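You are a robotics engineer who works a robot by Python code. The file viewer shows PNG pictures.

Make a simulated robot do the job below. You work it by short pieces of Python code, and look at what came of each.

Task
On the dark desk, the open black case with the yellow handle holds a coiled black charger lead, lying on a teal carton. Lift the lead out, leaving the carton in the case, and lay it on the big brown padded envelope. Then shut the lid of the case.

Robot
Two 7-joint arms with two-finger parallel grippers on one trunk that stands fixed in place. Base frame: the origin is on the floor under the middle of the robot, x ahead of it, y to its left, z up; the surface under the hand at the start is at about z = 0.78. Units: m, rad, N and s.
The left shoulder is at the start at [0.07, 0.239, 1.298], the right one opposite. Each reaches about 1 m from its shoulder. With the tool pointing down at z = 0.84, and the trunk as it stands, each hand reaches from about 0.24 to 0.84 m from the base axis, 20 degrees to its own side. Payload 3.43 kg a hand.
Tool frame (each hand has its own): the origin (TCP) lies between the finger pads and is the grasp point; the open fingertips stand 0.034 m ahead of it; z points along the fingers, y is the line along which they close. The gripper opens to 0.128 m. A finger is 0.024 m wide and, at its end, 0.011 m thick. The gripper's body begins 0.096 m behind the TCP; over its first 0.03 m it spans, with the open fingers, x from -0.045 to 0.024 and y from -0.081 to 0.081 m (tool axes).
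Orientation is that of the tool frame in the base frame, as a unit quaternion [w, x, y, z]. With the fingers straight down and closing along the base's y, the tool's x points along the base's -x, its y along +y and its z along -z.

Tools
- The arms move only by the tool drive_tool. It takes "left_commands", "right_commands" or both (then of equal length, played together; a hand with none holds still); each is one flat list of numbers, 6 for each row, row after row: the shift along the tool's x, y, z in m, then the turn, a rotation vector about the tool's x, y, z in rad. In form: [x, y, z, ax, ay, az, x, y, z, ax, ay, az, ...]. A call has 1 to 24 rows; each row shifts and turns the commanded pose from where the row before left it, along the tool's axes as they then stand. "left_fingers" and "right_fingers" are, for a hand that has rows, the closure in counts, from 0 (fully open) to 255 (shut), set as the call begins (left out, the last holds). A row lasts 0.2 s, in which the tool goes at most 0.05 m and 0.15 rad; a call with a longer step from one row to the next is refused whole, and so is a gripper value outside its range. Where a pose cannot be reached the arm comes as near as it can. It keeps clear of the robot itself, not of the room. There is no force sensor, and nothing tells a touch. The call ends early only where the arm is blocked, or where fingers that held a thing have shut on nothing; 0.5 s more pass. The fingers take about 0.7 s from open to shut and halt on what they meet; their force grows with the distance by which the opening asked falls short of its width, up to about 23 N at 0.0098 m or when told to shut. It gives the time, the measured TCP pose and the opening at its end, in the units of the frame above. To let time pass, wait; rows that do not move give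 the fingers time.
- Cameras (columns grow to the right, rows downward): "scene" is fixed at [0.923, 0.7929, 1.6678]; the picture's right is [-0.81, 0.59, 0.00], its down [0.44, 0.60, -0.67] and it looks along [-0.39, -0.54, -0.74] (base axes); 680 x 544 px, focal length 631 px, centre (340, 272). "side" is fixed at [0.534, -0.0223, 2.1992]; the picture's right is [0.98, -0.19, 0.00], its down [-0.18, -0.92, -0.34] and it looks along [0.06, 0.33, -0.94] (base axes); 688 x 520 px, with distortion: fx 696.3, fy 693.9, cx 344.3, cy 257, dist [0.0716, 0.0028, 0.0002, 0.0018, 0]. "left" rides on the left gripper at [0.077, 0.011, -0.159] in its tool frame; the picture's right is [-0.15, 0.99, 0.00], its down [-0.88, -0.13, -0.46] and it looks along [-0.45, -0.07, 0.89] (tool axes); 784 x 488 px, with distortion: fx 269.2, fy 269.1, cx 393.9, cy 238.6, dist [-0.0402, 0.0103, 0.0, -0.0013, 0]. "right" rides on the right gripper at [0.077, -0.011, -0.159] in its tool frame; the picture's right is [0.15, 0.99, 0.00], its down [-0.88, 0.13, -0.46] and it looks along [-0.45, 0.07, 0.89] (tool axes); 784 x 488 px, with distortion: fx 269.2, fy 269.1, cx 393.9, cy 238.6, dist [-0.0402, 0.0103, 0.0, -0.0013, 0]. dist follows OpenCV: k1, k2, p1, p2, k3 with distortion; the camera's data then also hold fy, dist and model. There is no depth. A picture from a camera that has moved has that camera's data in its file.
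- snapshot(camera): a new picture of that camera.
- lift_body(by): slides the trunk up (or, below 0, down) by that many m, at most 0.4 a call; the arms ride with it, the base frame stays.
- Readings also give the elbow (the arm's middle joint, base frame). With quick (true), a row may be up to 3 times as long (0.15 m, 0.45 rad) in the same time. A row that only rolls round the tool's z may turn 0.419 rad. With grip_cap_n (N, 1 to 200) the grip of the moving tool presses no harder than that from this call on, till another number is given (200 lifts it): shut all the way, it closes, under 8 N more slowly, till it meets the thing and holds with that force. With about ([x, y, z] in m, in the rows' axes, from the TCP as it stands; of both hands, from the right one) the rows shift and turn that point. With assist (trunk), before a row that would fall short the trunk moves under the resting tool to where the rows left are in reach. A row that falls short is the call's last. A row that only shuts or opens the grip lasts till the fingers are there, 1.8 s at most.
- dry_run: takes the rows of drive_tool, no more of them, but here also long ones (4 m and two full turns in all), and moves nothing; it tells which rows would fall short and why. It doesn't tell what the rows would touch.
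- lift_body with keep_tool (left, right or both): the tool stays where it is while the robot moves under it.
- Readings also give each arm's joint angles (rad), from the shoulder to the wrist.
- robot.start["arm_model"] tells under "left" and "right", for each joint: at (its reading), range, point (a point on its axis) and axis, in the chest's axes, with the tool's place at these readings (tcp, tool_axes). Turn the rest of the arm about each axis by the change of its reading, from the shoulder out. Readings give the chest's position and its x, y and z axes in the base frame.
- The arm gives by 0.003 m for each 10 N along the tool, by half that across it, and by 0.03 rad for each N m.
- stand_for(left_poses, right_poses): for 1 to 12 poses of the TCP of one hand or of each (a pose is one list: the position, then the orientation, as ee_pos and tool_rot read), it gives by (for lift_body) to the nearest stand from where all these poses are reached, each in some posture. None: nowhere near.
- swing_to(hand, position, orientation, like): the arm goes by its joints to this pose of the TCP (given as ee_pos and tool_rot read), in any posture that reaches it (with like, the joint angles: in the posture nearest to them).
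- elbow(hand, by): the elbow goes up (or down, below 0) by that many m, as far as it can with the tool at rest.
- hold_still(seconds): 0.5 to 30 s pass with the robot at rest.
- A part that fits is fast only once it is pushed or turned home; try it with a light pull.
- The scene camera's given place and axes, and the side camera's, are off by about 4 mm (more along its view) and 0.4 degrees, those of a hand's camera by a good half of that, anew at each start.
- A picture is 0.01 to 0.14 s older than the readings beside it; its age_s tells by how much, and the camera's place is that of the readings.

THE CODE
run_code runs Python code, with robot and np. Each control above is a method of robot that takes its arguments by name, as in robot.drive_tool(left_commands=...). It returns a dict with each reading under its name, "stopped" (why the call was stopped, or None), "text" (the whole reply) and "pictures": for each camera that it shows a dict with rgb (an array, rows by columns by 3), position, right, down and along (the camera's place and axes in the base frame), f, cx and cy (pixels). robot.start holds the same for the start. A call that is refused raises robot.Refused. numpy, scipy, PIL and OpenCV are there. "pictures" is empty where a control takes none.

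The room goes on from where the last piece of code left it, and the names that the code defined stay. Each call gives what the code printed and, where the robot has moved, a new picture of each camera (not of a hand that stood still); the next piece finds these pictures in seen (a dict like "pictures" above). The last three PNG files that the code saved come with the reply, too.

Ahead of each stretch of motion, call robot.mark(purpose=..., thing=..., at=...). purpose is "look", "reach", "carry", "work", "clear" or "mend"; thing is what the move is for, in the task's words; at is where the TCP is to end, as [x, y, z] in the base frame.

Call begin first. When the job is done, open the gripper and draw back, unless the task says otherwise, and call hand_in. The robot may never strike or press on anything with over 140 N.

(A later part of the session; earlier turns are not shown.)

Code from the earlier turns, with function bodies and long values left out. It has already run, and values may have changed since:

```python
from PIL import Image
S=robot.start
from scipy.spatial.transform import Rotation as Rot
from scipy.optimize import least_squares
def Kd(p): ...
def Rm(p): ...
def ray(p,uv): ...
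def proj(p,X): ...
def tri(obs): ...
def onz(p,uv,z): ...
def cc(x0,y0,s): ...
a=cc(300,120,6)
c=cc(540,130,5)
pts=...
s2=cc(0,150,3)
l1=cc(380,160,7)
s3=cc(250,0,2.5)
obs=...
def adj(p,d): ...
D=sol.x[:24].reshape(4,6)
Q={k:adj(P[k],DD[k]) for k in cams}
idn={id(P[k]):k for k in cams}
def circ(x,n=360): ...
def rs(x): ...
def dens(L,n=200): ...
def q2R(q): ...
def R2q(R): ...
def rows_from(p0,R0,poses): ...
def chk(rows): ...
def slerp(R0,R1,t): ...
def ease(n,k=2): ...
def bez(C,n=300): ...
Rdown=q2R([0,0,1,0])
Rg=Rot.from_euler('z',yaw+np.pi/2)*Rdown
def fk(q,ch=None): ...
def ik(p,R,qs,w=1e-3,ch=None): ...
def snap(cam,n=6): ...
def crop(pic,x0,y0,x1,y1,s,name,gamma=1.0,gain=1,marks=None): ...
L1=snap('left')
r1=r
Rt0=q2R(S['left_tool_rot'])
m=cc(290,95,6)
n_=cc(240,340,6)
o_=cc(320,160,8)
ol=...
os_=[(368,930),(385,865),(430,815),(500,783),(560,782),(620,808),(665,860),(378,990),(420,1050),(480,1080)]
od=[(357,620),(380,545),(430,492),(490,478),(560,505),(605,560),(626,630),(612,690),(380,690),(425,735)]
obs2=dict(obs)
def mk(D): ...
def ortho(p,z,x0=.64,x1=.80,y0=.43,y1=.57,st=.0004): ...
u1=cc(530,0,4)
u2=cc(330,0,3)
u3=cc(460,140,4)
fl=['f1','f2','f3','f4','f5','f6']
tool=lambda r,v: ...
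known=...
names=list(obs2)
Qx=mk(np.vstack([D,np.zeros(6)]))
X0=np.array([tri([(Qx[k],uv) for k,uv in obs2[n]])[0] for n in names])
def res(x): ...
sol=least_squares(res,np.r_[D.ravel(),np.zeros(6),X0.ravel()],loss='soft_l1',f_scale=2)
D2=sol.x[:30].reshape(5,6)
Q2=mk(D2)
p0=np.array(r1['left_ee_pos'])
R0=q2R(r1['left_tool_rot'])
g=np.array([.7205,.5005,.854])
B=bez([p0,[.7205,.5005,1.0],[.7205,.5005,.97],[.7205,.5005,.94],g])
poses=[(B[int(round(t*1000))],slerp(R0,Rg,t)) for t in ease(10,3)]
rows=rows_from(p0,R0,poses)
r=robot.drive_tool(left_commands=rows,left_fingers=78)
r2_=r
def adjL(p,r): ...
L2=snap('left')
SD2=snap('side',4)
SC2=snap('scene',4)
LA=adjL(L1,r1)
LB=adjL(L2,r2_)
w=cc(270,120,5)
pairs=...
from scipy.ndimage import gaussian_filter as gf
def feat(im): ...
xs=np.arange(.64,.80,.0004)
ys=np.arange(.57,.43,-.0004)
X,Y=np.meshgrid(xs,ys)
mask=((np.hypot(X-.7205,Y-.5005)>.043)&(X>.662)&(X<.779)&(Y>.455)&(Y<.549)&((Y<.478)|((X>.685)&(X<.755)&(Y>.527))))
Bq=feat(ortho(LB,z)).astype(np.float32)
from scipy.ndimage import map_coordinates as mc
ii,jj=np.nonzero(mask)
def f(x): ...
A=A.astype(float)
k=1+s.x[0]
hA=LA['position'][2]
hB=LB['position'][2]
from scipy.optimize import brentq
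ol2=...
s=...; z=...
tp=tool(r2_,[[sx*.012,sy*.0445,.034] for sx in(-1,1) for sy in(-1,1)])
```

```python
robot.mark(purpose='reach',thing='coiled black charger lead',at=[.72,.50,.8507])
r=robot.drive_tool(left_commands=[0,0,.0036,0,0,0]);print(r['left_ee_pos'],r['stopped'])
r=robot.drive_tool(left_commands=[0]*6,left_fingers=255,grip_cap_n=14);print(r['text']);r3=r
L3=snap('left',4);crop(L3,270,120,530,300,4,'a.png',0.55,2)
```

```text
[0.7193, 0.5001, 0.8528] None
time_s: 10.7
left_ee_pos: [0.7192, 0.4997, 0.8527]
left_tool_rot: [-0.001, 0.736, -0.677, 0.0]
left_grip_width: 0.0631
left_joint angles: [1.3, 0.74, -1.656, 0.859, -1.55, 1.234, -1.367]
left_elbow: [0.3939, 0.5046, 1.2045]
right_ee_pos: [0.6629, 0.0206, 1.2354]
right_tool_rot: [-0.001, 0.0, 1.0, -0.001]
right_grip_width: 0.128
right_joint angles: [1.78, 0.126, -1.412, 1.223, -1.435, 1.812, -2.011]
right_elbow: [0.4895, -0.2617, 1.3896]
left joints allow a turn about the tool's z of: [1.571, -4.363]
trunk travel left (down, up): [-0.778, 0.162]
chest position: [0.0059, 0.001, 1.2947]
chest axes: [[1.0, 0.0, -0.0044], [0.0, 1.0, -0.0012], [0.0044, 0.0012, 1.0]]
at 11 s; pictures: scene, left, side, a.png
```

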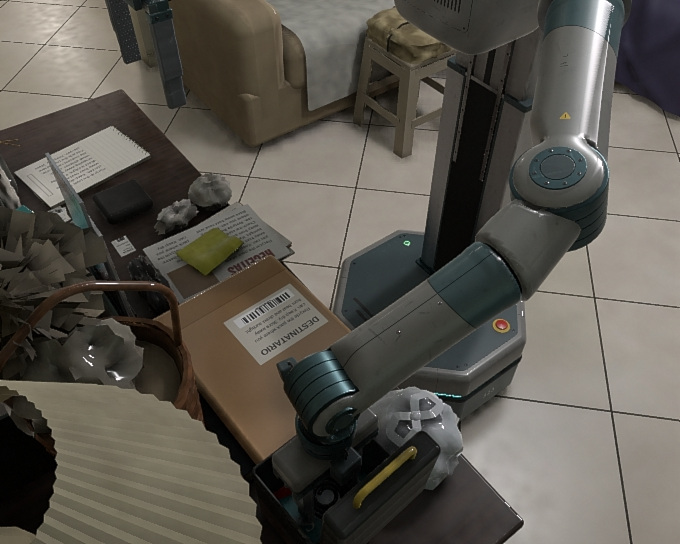

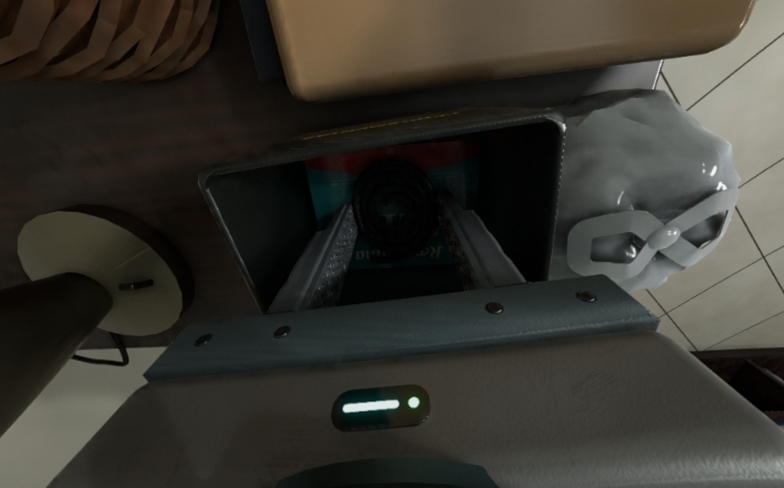

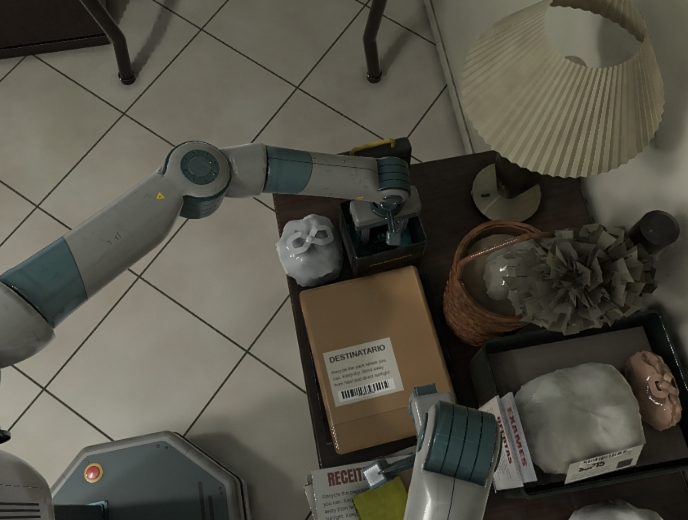

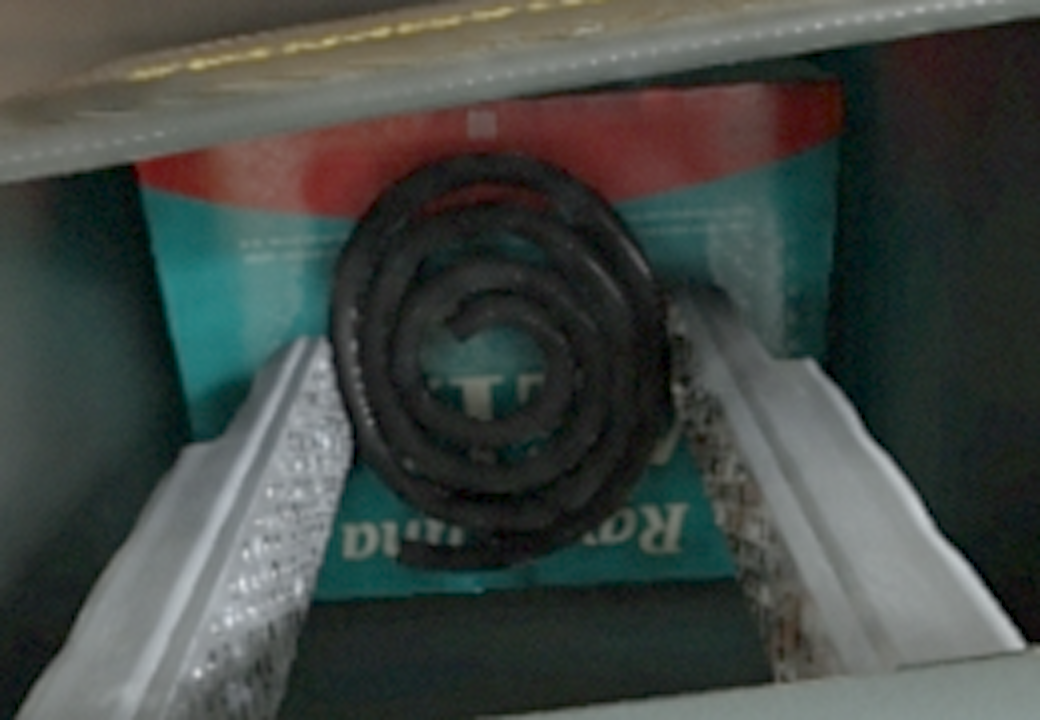

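```python
p0=np.array(r['left_ee_pos']);R0=q2R(r['left_tool_rot'])
up=np.array([.716,.495,.965])
B=bez([p0,p0+[0,0,.09],up])
poses=[(B[int(round(t*1000))],R0) for t in ease(8,2)]
rows=rows_from(p0,R0,poses);print(chk(rows))
robot.mark(purpose='carry',thing='coiled black charger lead',at=[.645,.27,.883])
r=robot.drive_tool(left_commands=rows);print(r['text']);r4=r
L4=snap('left',4);crop(L4,270,120,530,300,4,'a.png',0.55,2)
SD4=snap('side',3);SC4=snap('scene',3);RT4=snap('right',6)
crop(SC4,240,340,440,540,5,'b.png',0.6,1.5)
crop(RT4,540,130,784,310,5,'c.png',0.6,1.5)
```

```text
(8, np.float64(0.0188), np.float64(0.0))
time_s: 12.8
left_ee_pos: [0.7165, 0.4958, 0.9634]
left_tool_rot: [0.0, 0.736, -0.677, -0.001]
left_grip_width: 0.0612
left_joint angles: [1.464, 0.831, -1.658, 1.049, -1.552, 1.388, -1.269]
left_elbow: [0.3826, 0.5347, 1.2641]
right_ee_pos: [0.663, 0.0207, 1.2355]
right_tool_rot: [-0.001, 0.0, 1.0, -0.001]
right_grip_width: 0.128
right_joint angles: [1.775, 0.129, -1.414, 1.232, -1.438, 1.808, -2.007]
right_elbow: [0.4887, -0.2647, 1.3886]
left joints allow a turn about the tool's z of: [1.571, -4.189]
trunk travel left (down, up): [-0.778, 0.162]
chest position: [0.0061, 0.0019, 1.2975]
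chest axes: [[1.0, 0.0, -0.0049], [0.0, 1.0, -0.0017], [0.0049, 0.0017, 1.0]]
at 13 s; pictures: scene, left, side, a.png, b.png, c.png
```

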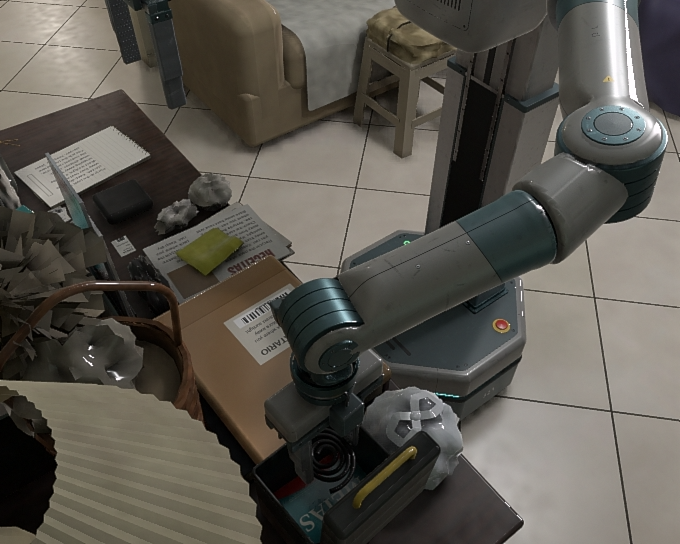

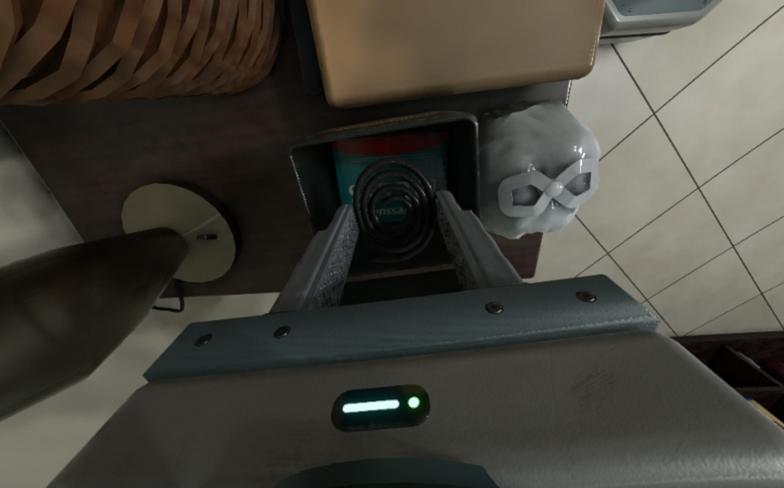

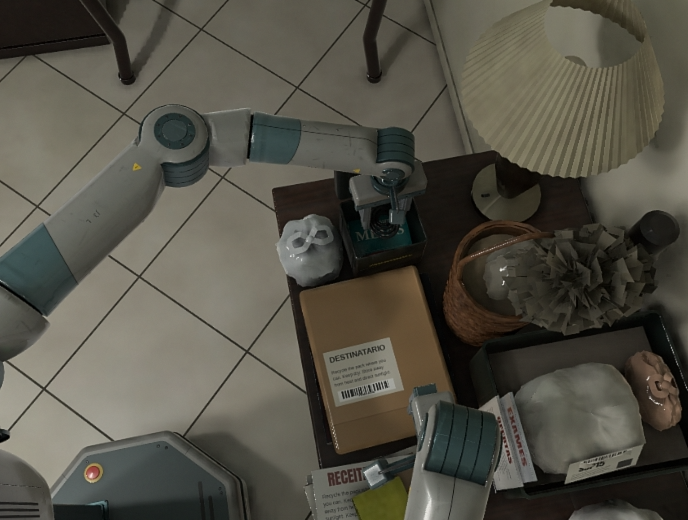

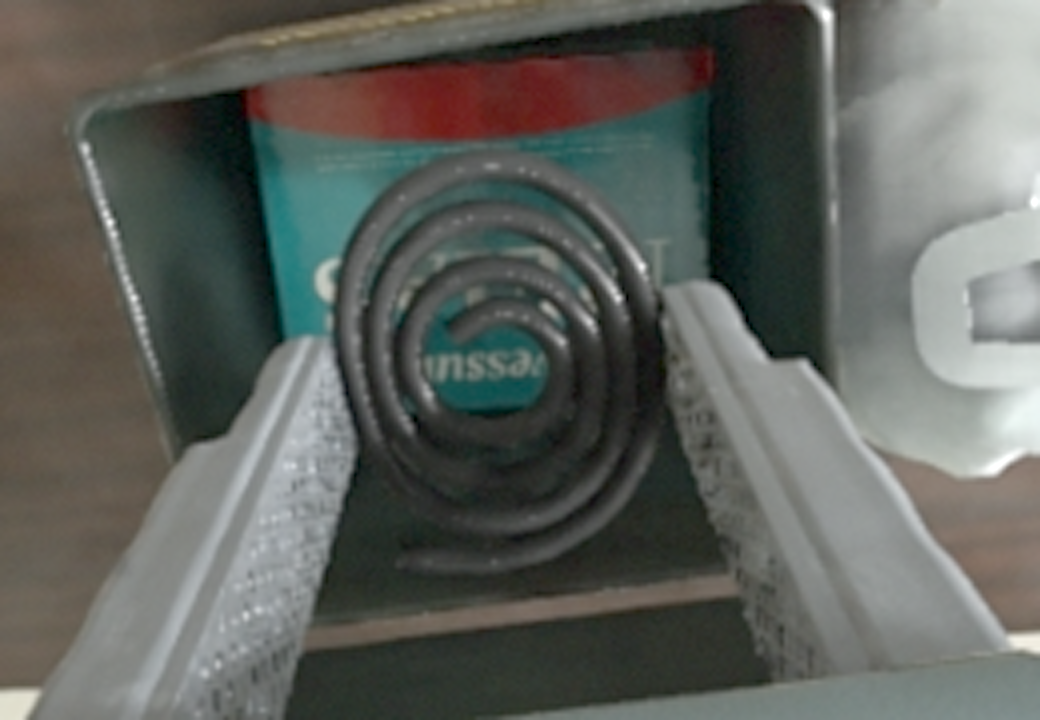

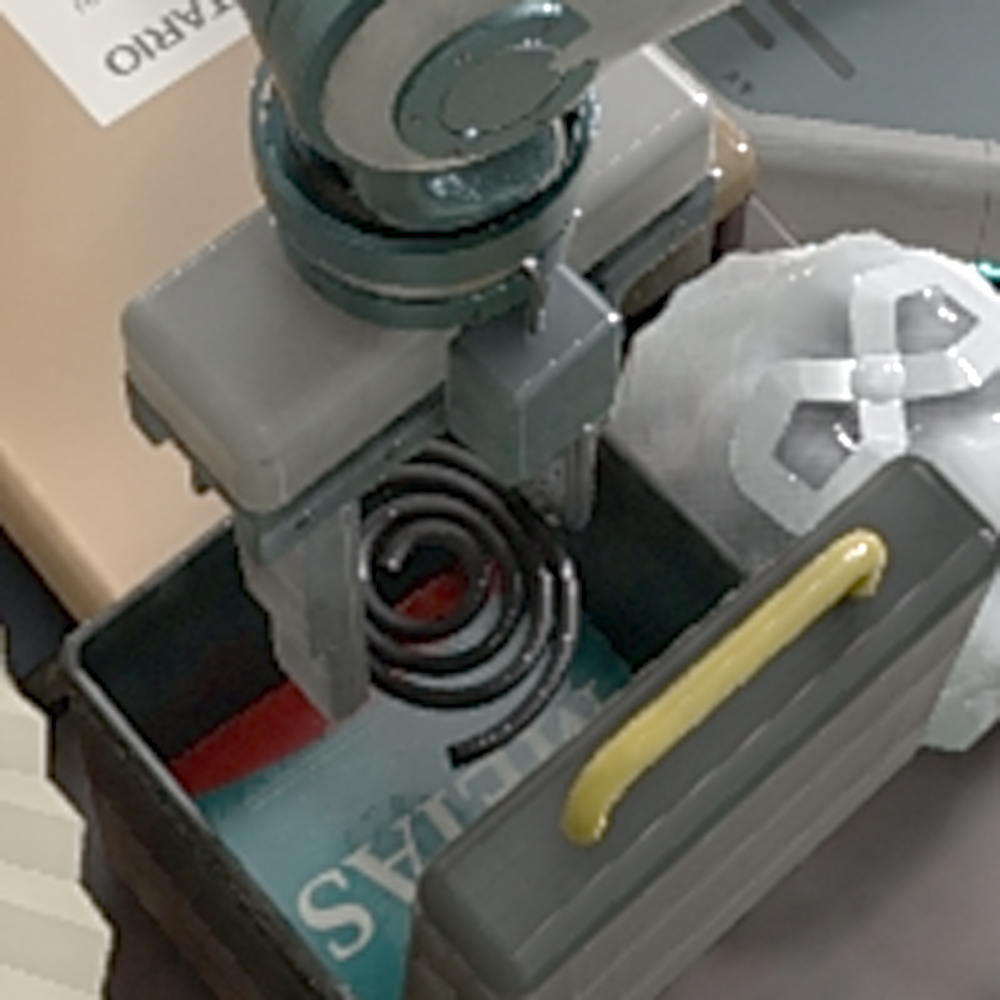

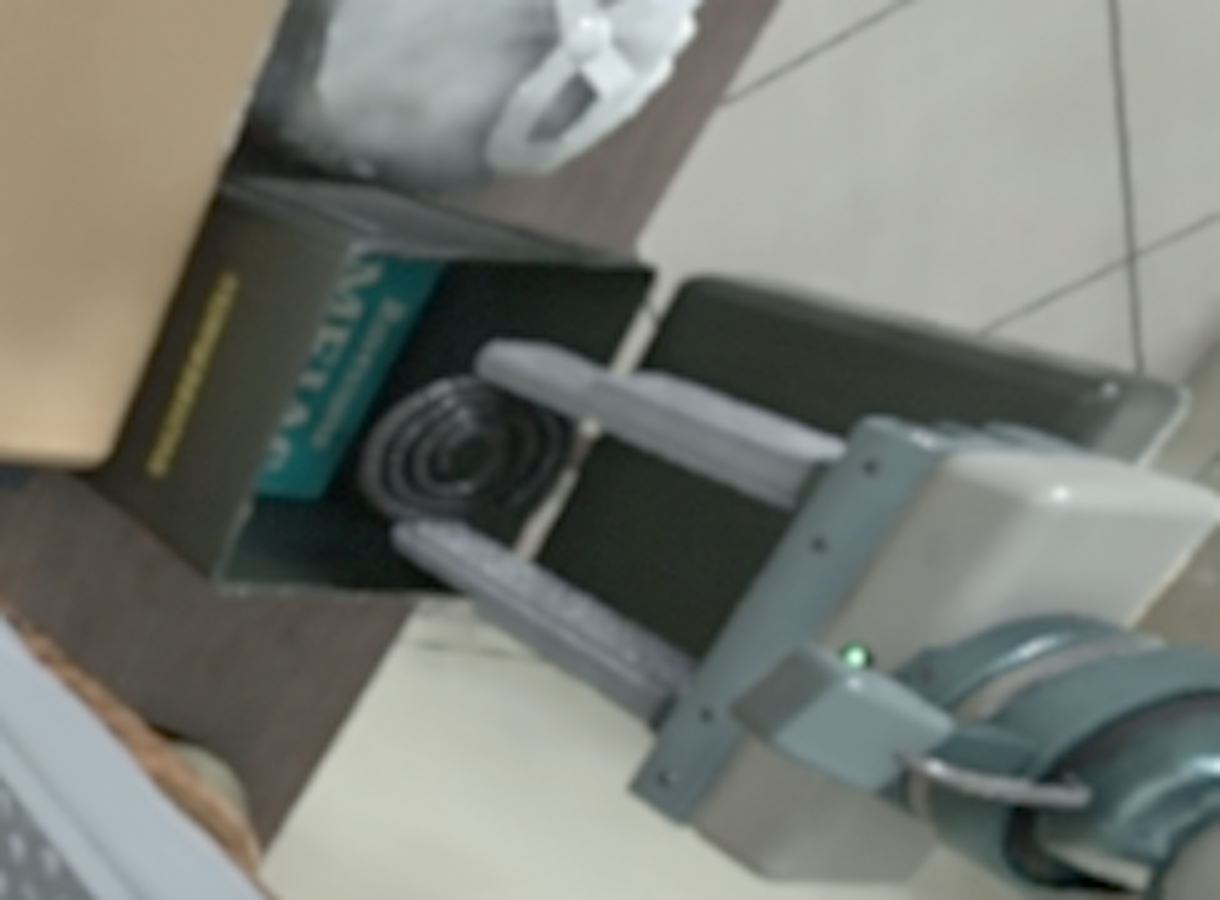

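```python
p0=np.array(r['left_ee_pos']);R0=q2R(r['left_tool_rot'])
pl=np.array([.652,.262,.8815])
B=bez([p0,[.675,.40,.972],[.652,.275,.975],[.652,.262,.95],pl])
poses=[(B[int(round(t*1000))],R0) for t in ease(14,3)]
rows=rows_from(p0,R0,poses);print(chk(rows));print(np.array([p for p,_ in poses]).round(3))
d=robot.dry_run(left_commands=rows)['text'];print(d)
assert 'every row' in d
robot.mark(purpose='carry',thing='coiled black charger lead',at=pl.tolist())
r=robot.drive_tool(left_commands=rows);print(r['text']);r5=r
L5=snap('left',4);crop(L5,200,60,600,320,3,'a.png',0.7,1.3)
SC5=snap('scene',3);RT5=snap('right',4)
crop(SC5,190,250,360,420,6,'b.png',0.7,1.3)
crop(RT5,440,100,640,240,6,'c.png',0.7,1.3)
```

```text
(14, np.float64(0.027), np.float64(0.0))
[[0.714 0.49  0.964]
 [0.709 0.477 0.965]
 [0.702 0.458 0.966]
 [0.693 0.433 0.968]
 [0.685 0.407 0.968]
 [0.678 0.381 0.968]
 [0.671 0.355 0.967]
 [0.665 0.329 0.964]
 [0.659 0.303 0.958]
 [0.655 0.28  0.944]
 [0.652 0.266 0.922]
 [0.652 0.263 0.902]
 [0.652 0.262 0.888]
 [0.652 0.262 0.882]]
every row is in reach
time_s: 16.0
left_ee_pos: [0.6517, 0.2603, 0.881]
left_tool_rot: [0.003, 0.736, -0.677, 0.0]
left_grip_width: 0.0612
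left_joint angles: [1.372, 0.679, -1.735, 1.511, -1.712, 1.274, -0.621]
left_elbow: [0.4151, 0.4838, 1.2228]
right_ee_pos: [0.663, 0.0208, 1.2355]
right_tool_rot: [-0.001, 0.0, 1.0, -0.001]
right_grip_width: 0.128
right_joint angles: [1.777, 0.127, -1.414, 1.23, -1.438, 1.808, -2.007]
right_elbow: [0.4916, -0.2615, 1.3874]
left joints allow a turn about the tool's z of: [2.269, -3.665]
trunk travel left (down, up): [-0.778, 0.162]
chest position: [0.0054, 0.0009, 1.298]
chest axes: [[1.0, 0.0, -0.005], [0.0, 1.0, -0.0012], [0.005, 0.0012, 1.0]]
at 16 s; pictures: scene, left, side, a.png, b.png, c.png
```

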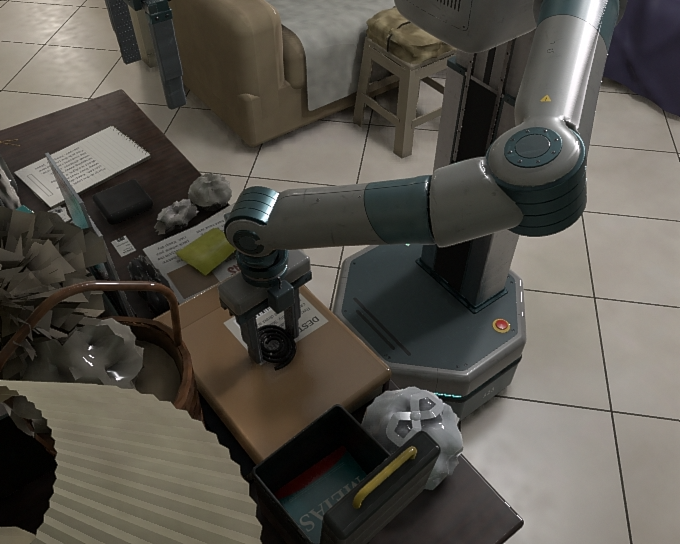

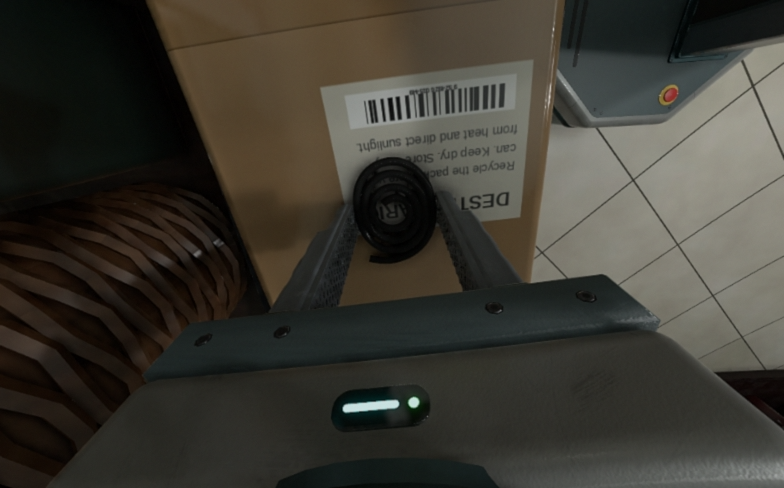

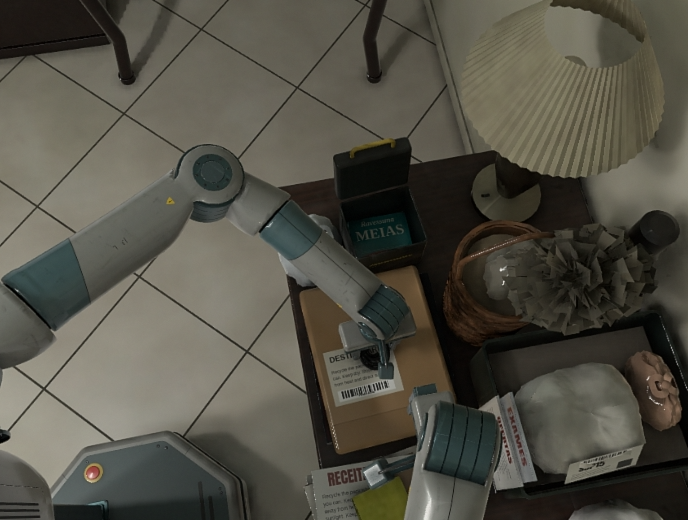

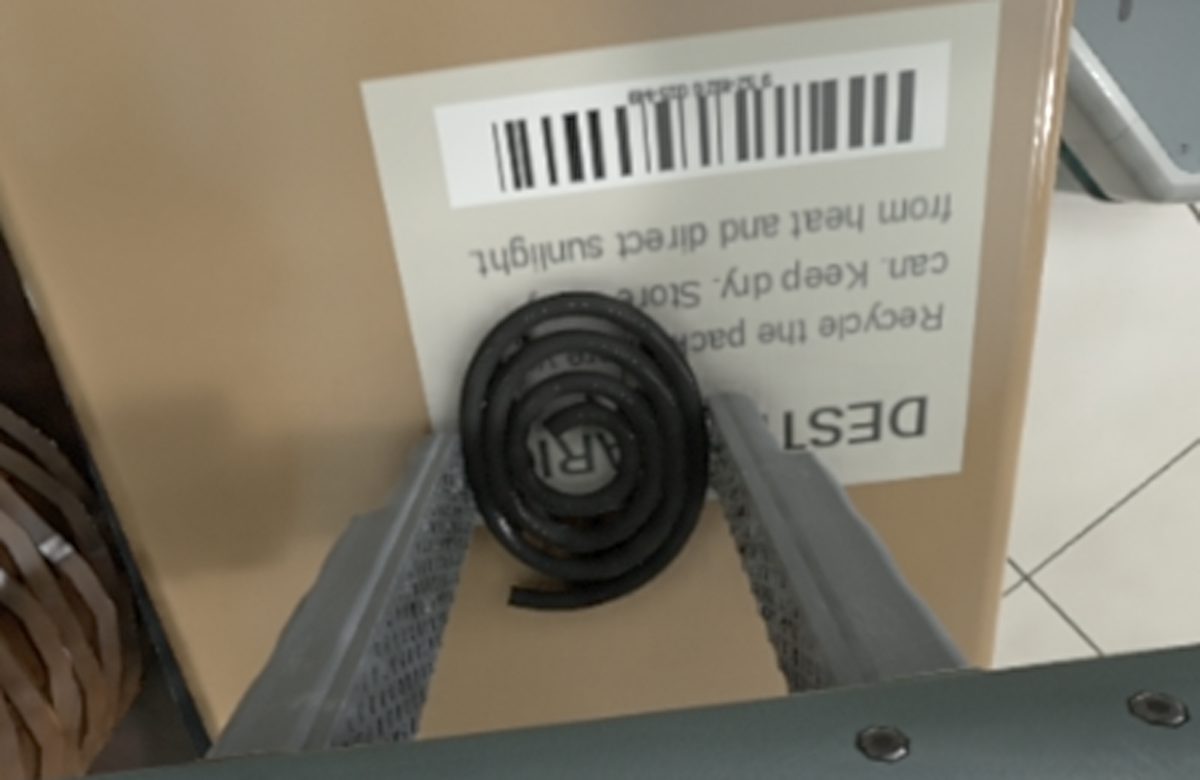

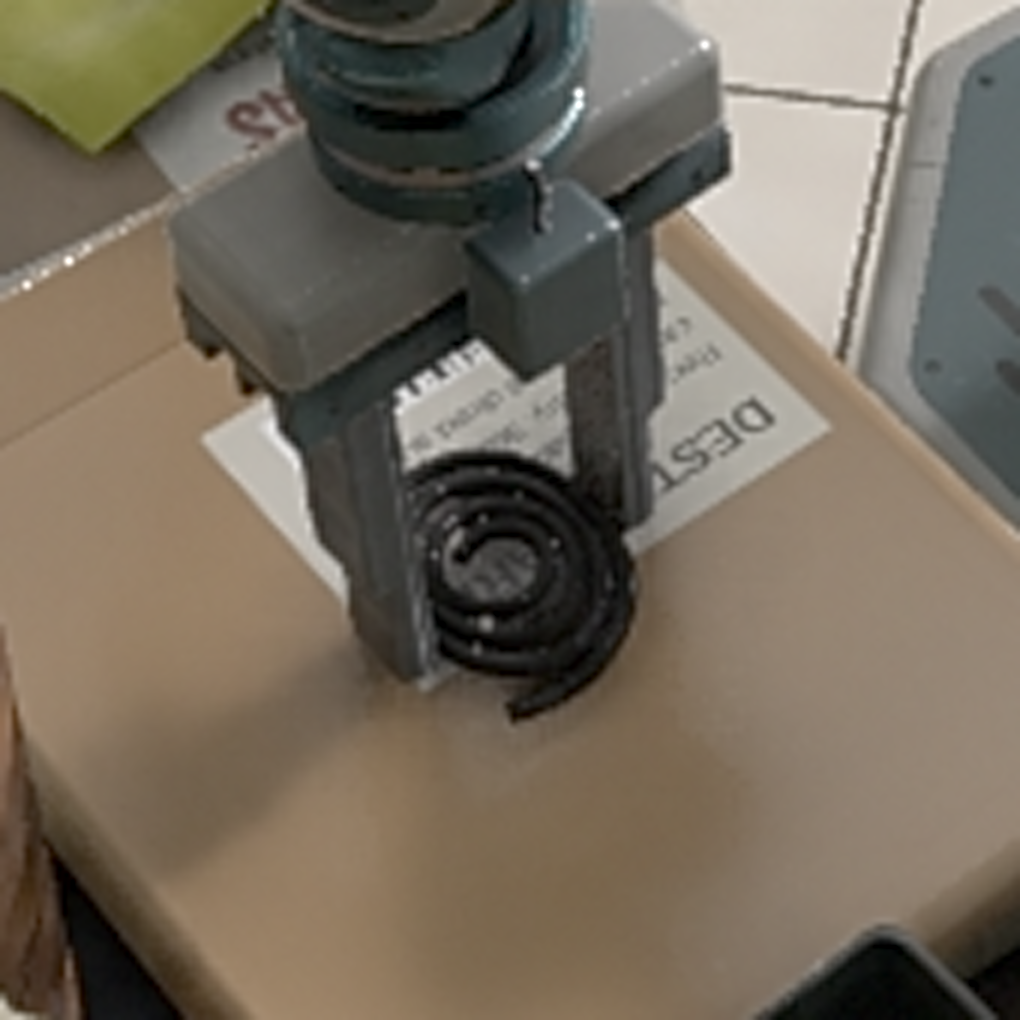

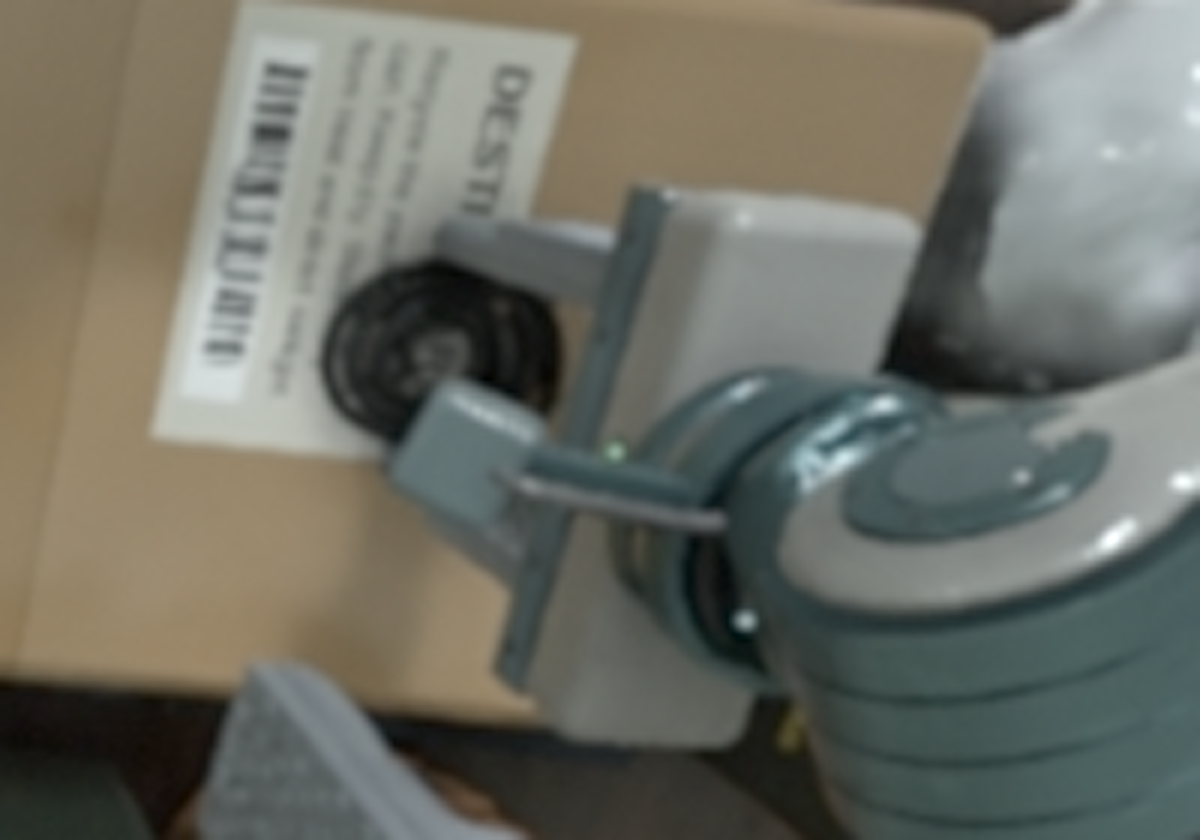

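```python
LE=adjL(L5,r5);e_=cc(200,60,3)
for n,uv in(('labBR',(360,82)),('labTL',(961,471)),('labBL',(999,1))):
    print(n,*tri([(Q2[k],u) for k,u in obs2[n]]+[(LE,e_(*uv))]))
LD=adjL(L4,r4);d_=cc(270,120,4)
yaw=np.radians(5.1);U=np.array([np.cos(yaw),np.sin(yaw),0]);V=np.array([-np.sin(yaw),np.cos(yaw),0]);W=np.array([0,0,1.]);F=np.array([U,V,W]);C0=np.array([.7195,.5025,0])
T={'rimNF':[(Q2[k],u) for k,u in obs2['rimNF']],'rimFF':[(Q2[k],u) for k,u in obs2['rimFF']],
'rimNB':[(LA,m(1005,835)),(Q2['right'],c(652,268)),(Q2['left'],l1(577,672))],
'lidN':[(LA,m(1005,872)),(Q2['right'],c(690,277)),(Q2['left'],l1(600,680)),(Q2['side'],a(240,477))],
'lidF':[(LA,m(303,960)),(Q2['right'],c(515,600)),(Q2['side'],a(645,378))]}
for k,v in pts.items():
    if 'lid' in k or 'handle' in k:T[k]=[(Q2[idn[id(p)]],uv) for p,uv in v]
for k,v in T.items():print(k,(F@(tri(v)[0]-C0)).round(4))
print('back wall',F@(onz(LA,m(650,888),.902)-C0),F@(onz(LD,d_(520,600),.902)-C0))
print('lid edge',F@(onz(LA,m(650,912),.909)-C0),F@(onz(LD,d_(520,622),.909)-C0))
bar=np.array([C0+U*u+V*.0935+W*1.051 for u in np.linspace(-.035,.035,8)])
def upd(k,p):q=dict(Q2[k]);q['rgb']=p['rgb'];return q
SD5=snap('side',3)
crop(upd('scene',SC5),320,420,450,540,8,'a.png',.7,1.3,bar)
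crop(upd('side',SD5),320,120,430,220,8,'b.png',.7,1.3,bar)
crop(upd('right',RT5),630,170,784,300,7,'c.png',.7,1.3,bar)
```

```text
labBR [0.6954 0.1725 0.8447] [[0.0, -0.3], [-0.2, 0.1], [0.3, -0.1], [-0.3, -0.4], [-1.8, -0.4]]
labTL [0.5541 0.2718 0.8443] [[0.1, 0.2], [0.7, -0.7], [0.1, 0.3], [0.1, -0.1], [-1.6, -0.4]]
labBL [0.5597 0.165  0.843 ] [[-0.2, -0.1], [0.4, -0.3], [0.3, 0.0], [-1.9, -1.2]]
rimNF [-0.0715 -0.0629  0.9016]
rimFF [ 0.0713 -0.0628  0.9035]
rimNB [-0.0713  0.0614  0.8999]
lidN [-0.0706  0.0671  0.9078]
lidF [0.0709 0.0656 0.9093]
handle foot near [-0.0395  0.0922  1.0302]
handle foot far [0.0409 0.0924 1.0297]
handle corner near [-0.0379  0.0929  1.051 ]
handle corner far [0.0377 0.0937 1.051 ]
lid top inner near [-0.0713  0.0783  1.026 ]
lid top outer near [-0.0716  0.1038  1.0272]
lid top inner far [0.0712 0.0778 1.029 ]
lid top outer far [0.0723 0.1061 1.0249]
back wall [-2.21144625e-04  6.27681535e-02  9.02000000e-01] [0.00399597 0.06389775 0.902     ]
lid edge [2.06903563e-05 6.43529298e-02 9.09000000e-01] [0.0043374  0.06547364 0.909     ]
at 16 s; pictures: a.png, b.png, c.png
```

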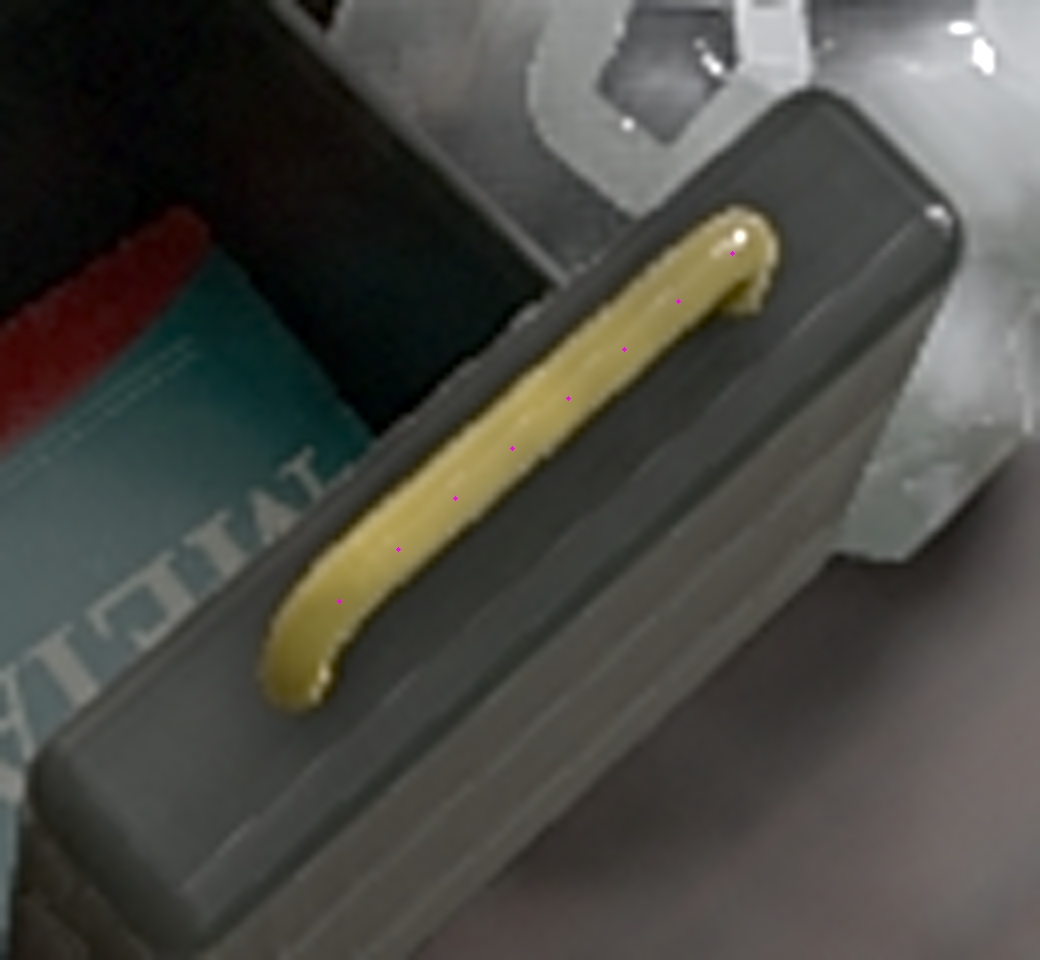

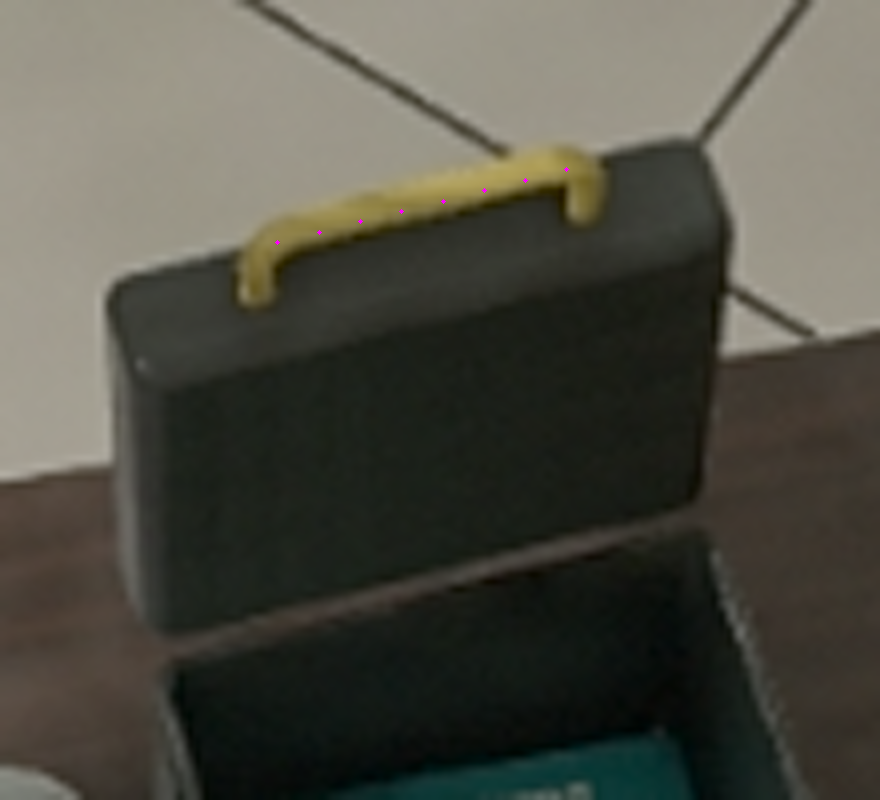

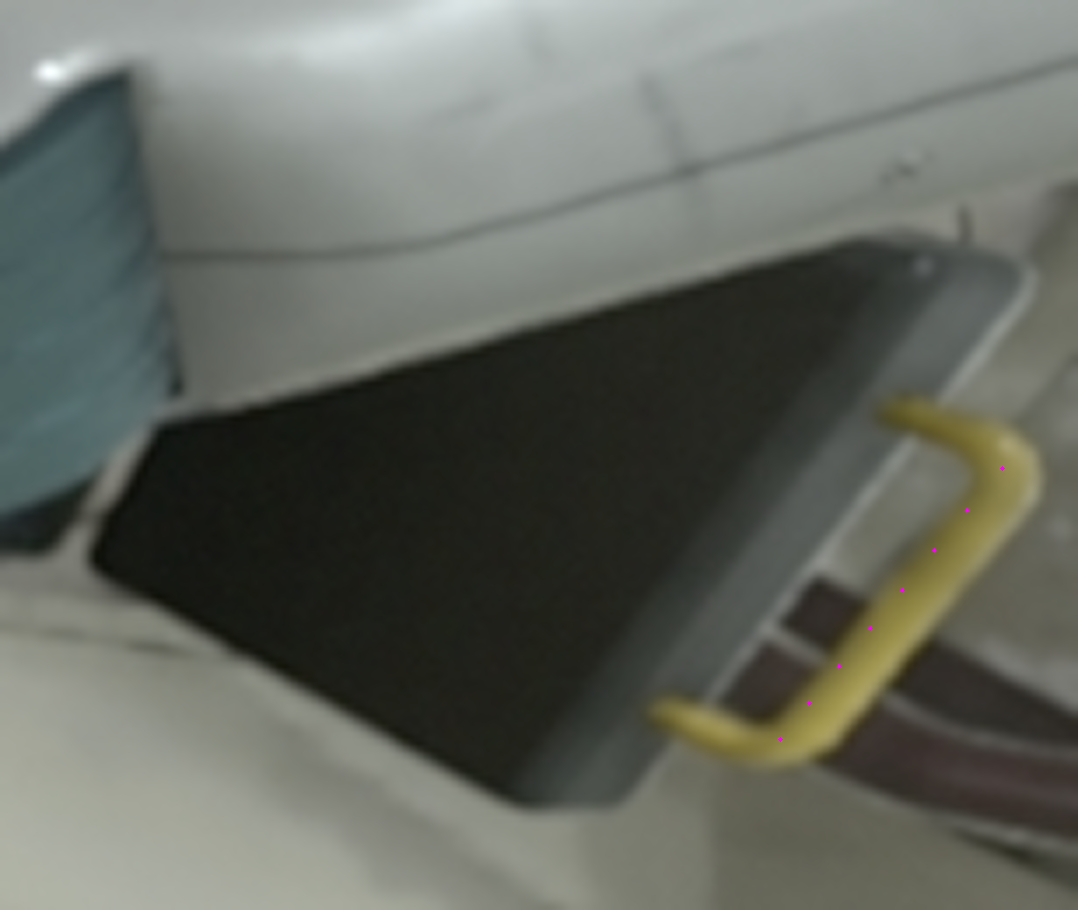

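```python
H=C0+V*.065+W*.903;BAR=C0+V*.094+W*1.0535
Rl0=Rot.from_euler('z',yaw)*Rdown
def lidpose(th,phi,lam,u=0.,d=.009,back=0.):
    bp=H+Rot.from_rotvec(U*np.radians(th)).apply(BAR-H)+U*u
    R=Rot.from_rotvec(U*np.radians(phi))*Rot.from_rotvec(-V*np.radians(lam))*Rl0
    return bp-R.apply([0,0,.034-d+back]),R
p0=np.array(r['left_ee_pos']);R0=q2R(r['left_tool_rot']);qn=np.array(r['left_joint angles'])
for lam,ph0,ph1 in((20,-5,55),(20,-10,65),(25,-5,60),(15,0,55)):
    pp,Rp=lidpose(0,ph0,lam,back=.04)
    B=bez([p0,p0+[0,0,.10],[.655,.42,1.14],pp+[0,-.05,.015],pp])
    ps=[(B[int(t*1000)],slerp(R0,Rp,t)) for t in np.linspace(0,1,9)[1:]]+[lidpose(0,ph0,lam)]+[lidpose(95.5*t,ph0+(ph1-ph0)*t,lam) for t in np.linspace(0,1,9)[1:]]+[lidpose(95.5,ph1,lam,back=.06)]
    print(lam,ph0,ph1,robot.dry_run(left_commands=rows_from(p0,R0,ps))['text'])
    q=qn.copy()
    for i,(p,R) in enumerate(ps):
        q,e=ik(p,R,q);J=fk(q)[2]
        if i%2==0:print('   ',p.round(3),q.round(2),'el',J[3].round(2),'wr',J[5].round(3),round(e,4))
```

```text
20 -5 55 every row is in reach
    [0.652 0.274 0.936] [ 1.45  0.72 -1.73  1.58 -1.71  1.33 -0.79] el [0.41 0.5  1.25] wr [0.643 0.269 1.172] 0.0
    [0.657 0.342 1.026] [ 1.59  0.88 -1.71  1.68 -1.7   1.39 -1.24] el [0.37 0.55 1.3 ] wr [0.625 0.331 1.26 ] 0.0
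    [0.667 0.435 1.091] [ 1.69  1.03 -1.68  1.64 -1.68  1.38 -1.83] el [0.32 0.59 1.32] wr [0.612 0.427 1.321] 0.0
    [0.683 0.543 1.121] [ 1.7   1.14 -1.64  1.44 -1.61  1.32 -2.53] el [0.28 0.62 1.32] wr [0.608 0.547 1.345] 0.0
    [0.702 0.597 1.077] [ 1.6   1.13 -1.63  1.24 -1.53  1.19 -2.93] el [0.28 0.61 1.3 ] wr [0.62  0.61  1.298] 0.0
    [0.709 0.528 1.075] [ 1.65  1.04 -1.71  1.48 -1.85  1.29 -2.59] el [0.31 0.59 1.31] wr [0.632 0.483 1.294] 0.0
    [0.714 0.465 1.047] [ 1.63  0.88 -1.81  1.58 -2.09  1.45 -2.35] el [0.37 0.55 1.31] wr [0.642 0.365 1.248] 0.0
    [0.718 0.418 0.996] [ 1.56  0.69 -1.92  1.55 -2.25  1.59 -2.2 ] el [0.42 0.49 1.28] wr [0.651 0.269 1.166] 0.0
    [0.72  0.395 0.931] [ 1.44  0.49 -2.04  1.38 -2.37  1.7  -2.13] el [0.46 0.42 1.23] wr [0.656 0.207 1.058] 0.0
20 -10 65 every row is in reach
    [0.652 0.275 0.936] [ 1.45  0.73 -1.73  1.59 -1.71  1.32 -0.79] el [0.41 0.5  1.25] wr [0.641 0.271 1.172] 0.0
    [0.657 0.344 1.027] [ 1.59  0.9  -1.7   1.69 -1.7   1.36 -1.24] el [0.36 0.56 1.3 ] wr [0.621 0.34  1.26 ] 0.0
    [0.667 0.438 1.092] [ 1.67  1.06 -1.66  1.64 -1.65  1.34 -1.85] el [0.31 0.6  1.32] wr [0.607 0.442 1.32 ] 0.0
    [0.682 0.548 1.12 ] [ 1.67  1.16 -1.6   1.41 -1.54  1.29 -2.58] el [0.27 0.62 1.32] wr [0.605 0.569 1.342] 0.0
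    [0.702 0.599 1.077] [ 1.57  1.14 -1.58  1.19 -1.44  1.19 -3.  ] el [0.28 0.62 1.3 ] wr [0.618 0.631 1.295] 0.0
    [0.709 0.529 1.076] [ 1.64  1.05 -1.68  1.48 -1.84  1.29 -2.6 ] el [0.31 0.6  1.31] wr [0.631 0.488 1.295] 0.0
    [0.714 0.464 1.046] [ 1.62  0.87 -1.8   1.59 -2.12  1.48 -2.34] el [0.37 0.55 1.31] wr [0.643 0.355 1.243] 0.0
    [0.719 0.416 0.994] [ 1.54  0.64 -1.94  1.53 -2.31  1.67 -2.2 ] el [0.43 0.47 1.28] wr [0.652 0.25  1.148] 0.0
    [0.721 0.393 0.927] [ 1.4   0.41 -2.09  1.29 -2.44  1.79 -2.16] el [0.47 0.39 1.21] wr [0.658 0.186 1.021] 0.0
25 -5 60 every row is in reach
    [0.652 0.274 0.936] [ 1.45  0.72 -1.74  1.59 -1.72  1.33 -0.78] el [0.41 0.5  1.25] wr [0.641 0.267 1.171] 0.0
    [0.656 0.342 1.026] [ 1.6   0.88 -1.73  1.71 -1.74  1.38 -1.2 ] el [0.37 0.55 1.3 ] wr [0.618 0.326 1.258] 0.0
    [0.665 0.435 1.09 ] [ 1.69  1.05 -1.7   1.7  -1.74  1.35 -1.77] el [0.31 0.6  1.32] wr [0.598 0.421 1.316] 0.0
    [0.678 0.543 1.119] [ 1.71  1.19 -1.66  1.53 -1.66  1.23 -2.47] el [0.26 0.63 1.32] wr [0.587 0.543 1.337] 0.0
    [0.7   0.597 1.076] [ 1.61  1.18 -1.66  1.34 -1.57  1.08 -2.88] el [0.26 0.62 1.3 ] wr [0.599 0.607 1.289] 0.0
    [0.707 0.528 1.075] [ 1.66  1.08 -1.74  1.57 -1.94  1.22 -2.52] el [0.3  0.6  1.31] wr [0.611 0.477 1.284] 0.0
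    [0.712 0.464 1.046] [ 1.63  0.91 -1.83  1.67 -2.2   1.43 -2.29] el [0.36 0.56 1.31] wr [0.622 0.357 1.235] 0.0
    [0.716 0.418 0.994] [ 1.55  0.69 -1.95  1.61 -2.37  1.61 -2.15] el [0.42 0.49 1.28] wr [0.63  0.261 1.149] 0.0
    [0.719 0.395 0.929] [ 1.42  0.49 -2.08  1.42 -2.49  1.73 -2.11] el [0.46 0.42 1.22] wr [0.636 0.201 1.036] 0.0
15 0 55 every row is in reach
    [0.652 0.274 0.936] [ 1.45  0.72 -1.73  1.57 -1.69  1.34 -0.8 ] el [0.41 0.5  1.25] wr [0.647 0.269 1.171] 0.0
    [0.658 0.341 1.026] [ 1.59  0.85 -1.71  1.64 -1.67  1.43 -1.27] el [0.38 0.54 1.3 ] wr [0.637 0.328 1.261] 0.0
    [0.669 0.432 1.092] [ 1.69  0.98 -1.69  1.58 -1.65  1.46 -1.86] el [0.33 0.58 1.33] wr [0.632 0.417 1.324] 0.0
    [0.687 0.539 1.122] [ 1.72  1.07 -1.66  1.38 -1.62  1.42 -2.54] el [0.3  0.6  1.33] wr [0.634 0.529 1.352] 0.0
    [0.705 0.596 1.078] [ 1.63  1.07 -1.66  1.19 -1.59  1.3  -2.92] el [0.31 0.6  1.31] wr [0.644 0.59  1.306] 0.0
    [0.711 0.527 1.076] [ 1.67  0.98 -1.74  1.41 -1.84  1.39 -2.61] el [0.34 0.58 1.32] wr [0.655 0.467 1.297] 0.0
    [0.716 0.464 1.047] [ 1.65  0.82 -1.83  1.5  -2.03  1.51 -2.38] el [0.39 0.53 1.31] wr [0.665 0.354 1.249] 0.0
    [0.721 0.418 0.996] [ 1.57  0.63 -1.94  1.46 -2.17  1.63 -2.23] el [0.43 0.47 1.29] wr [0.673 0.263 1.168] 0.0
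    [0.723 0.395 0.931] [ 1.44  0.45 -2.05  1.29 -2.28  1.7  -2.17] el [0.46 0.4  1.23] wr [0.678 0.204 1.062] 0.0
at 16 s; pictures: scene, side
```

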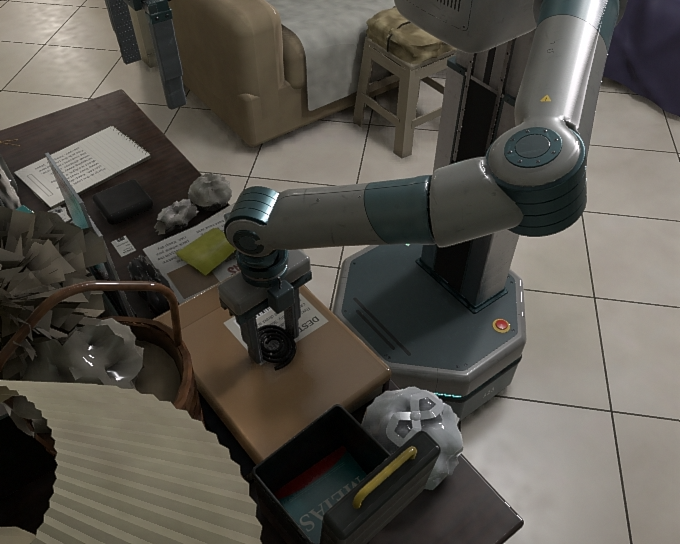

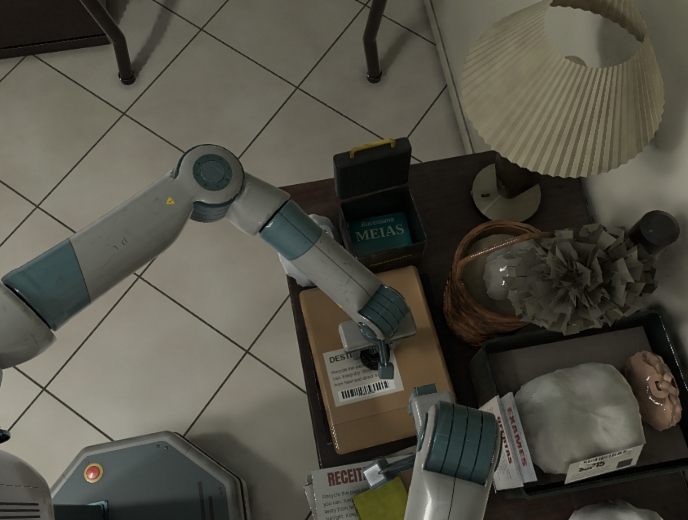

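```python
lam,ph0,ph1=20,0,62
pp,Rp=lidpose(0,ph0,lam,back=.035)
def plan(p0,R0):
    B=bez([p0,p0+[0,0,.14],[.655,.40,1.14],pp+[-.005,-.06,.012],pp])
    return [(B[int(round(t*1000))],slerp(R0,Rp,np.clip((t-.05)/.95,0,1))) for t in ease(16,2)]
poses=plan(p0,R0);rows=rows_from(p0,R0,poses);print(chk(rows))
for p,R in poses:print(p.round(3),(p+R.apply([0,.052,.034])).round(3))
d=robot.dry_run(left_commands=rows)['text'];print(d);assert 'every row' in d
robot.mark(purpose='clear',thing='coiled black charger lead',at=p0.tolist())
r=robot.drive_tool(left_commands=[0]*6,left_fingers=72);print(r['left_grip_width'],r['stopped'])
assert r['left_grip_width']>.085
p0=np.array(r['left_ee_pos']);R0=q2R(r['left_tool_rot'])
robot.mark(purpose='reach',thing='yellow handle of the lid',at=lidpose(0,ph0,lam)[0].tolist())
r=robot.drive_tool(left_commands=rows_from(p0,R0,plan(p0,R0)));print(r['text']);r6=r;print(pp)
bar=np.array([BAR+U*u for u in np.linspace(-.035,.035,8)])
L6=snap('left',4);crop(adjL(L6,r6),270,120,530,320,5,'a.png',0.7,1.3,bar)
```

```text
(16, np.float64(0.0333), np.float64(0.1201))
[0.652 0.261 0.892] [0.6   0.256 0.858]
[0.652 0.263 0.914] [0.6   0.261 0.88 ]
[0.652 0.272 0.946] [0.601 0.276 0.911]
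[0.653 0.285 0.976] [0.603 0.296 0.94 ]
[0.654 0.302 1.004] [0.607 0.32  0.968]
[0.656 0.323 1.03 ] [0.612 0.347 0.993]
[0.658 0.347 1.052] [0.618 0.377 1.015]
[0.661 0.374 1.072] [0.625 0.408 1.035]
[0.664 0.402 1.088] [0.633 0.442 1.051]
[0.668 0.433 1.101] [0.642 0.476 1.064]
[0.672 0.464 1.11 ] [0.653 0.511 1.074]
[0.677 0.497 1.115] [0.664 0.546 1.08 ]
[0.682 0.529 1.117] [0.675 0.581 1.082]
[0.687 0.562 1.115] [0.687 0.615 1.082]
[0.69  0.583 1.112] [0.694 0.636 1.08 ]
[0.691 0.594 1.11 ] [0.698 0.647 1.078]
every row is in reach
0.0924 None
time_s: 20.4
left_ee_pos: [0.6889, 0.597, 1.1095]
left_tool_rot: [0.173, -0.044, 0.984, 0.007]
left_grip_width: 0.0924
left_joint angles: [1.688, 1.166, -1.644, 1.365, -1.635, 1.276, -2.841]
left_elbow: [0.2657, 0.6235, 1.3186]
right_ee_pos: [0.6631, 0.0207, 1.2355]
right_tool_rot: [-0.001, 0.0, 1.0, -0.001]
right_grip_width: 0.128
right_joint angles: [1.775, 0.129, -1.414, 1.23, -1.438, 1.808, -2.009]
right_elbow: [0.4879, -0.2647, 1.3889]
left joints allow a turn about the tool's z of: [0.0, -5.76]
trunk travel left (down, up): [-0.778, 0.162]
chest position: [0.0051, 0.0026, 1.298]
chest axes: [[1.0, 0.0, -0.0044], [0.0, 1.0, -0.0021], [0.0044, 0.0021, 1.0]]
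[0.69070397 0.59430364 1.10988156]
at 20 s; pictures: scene, left, side, a.png
```

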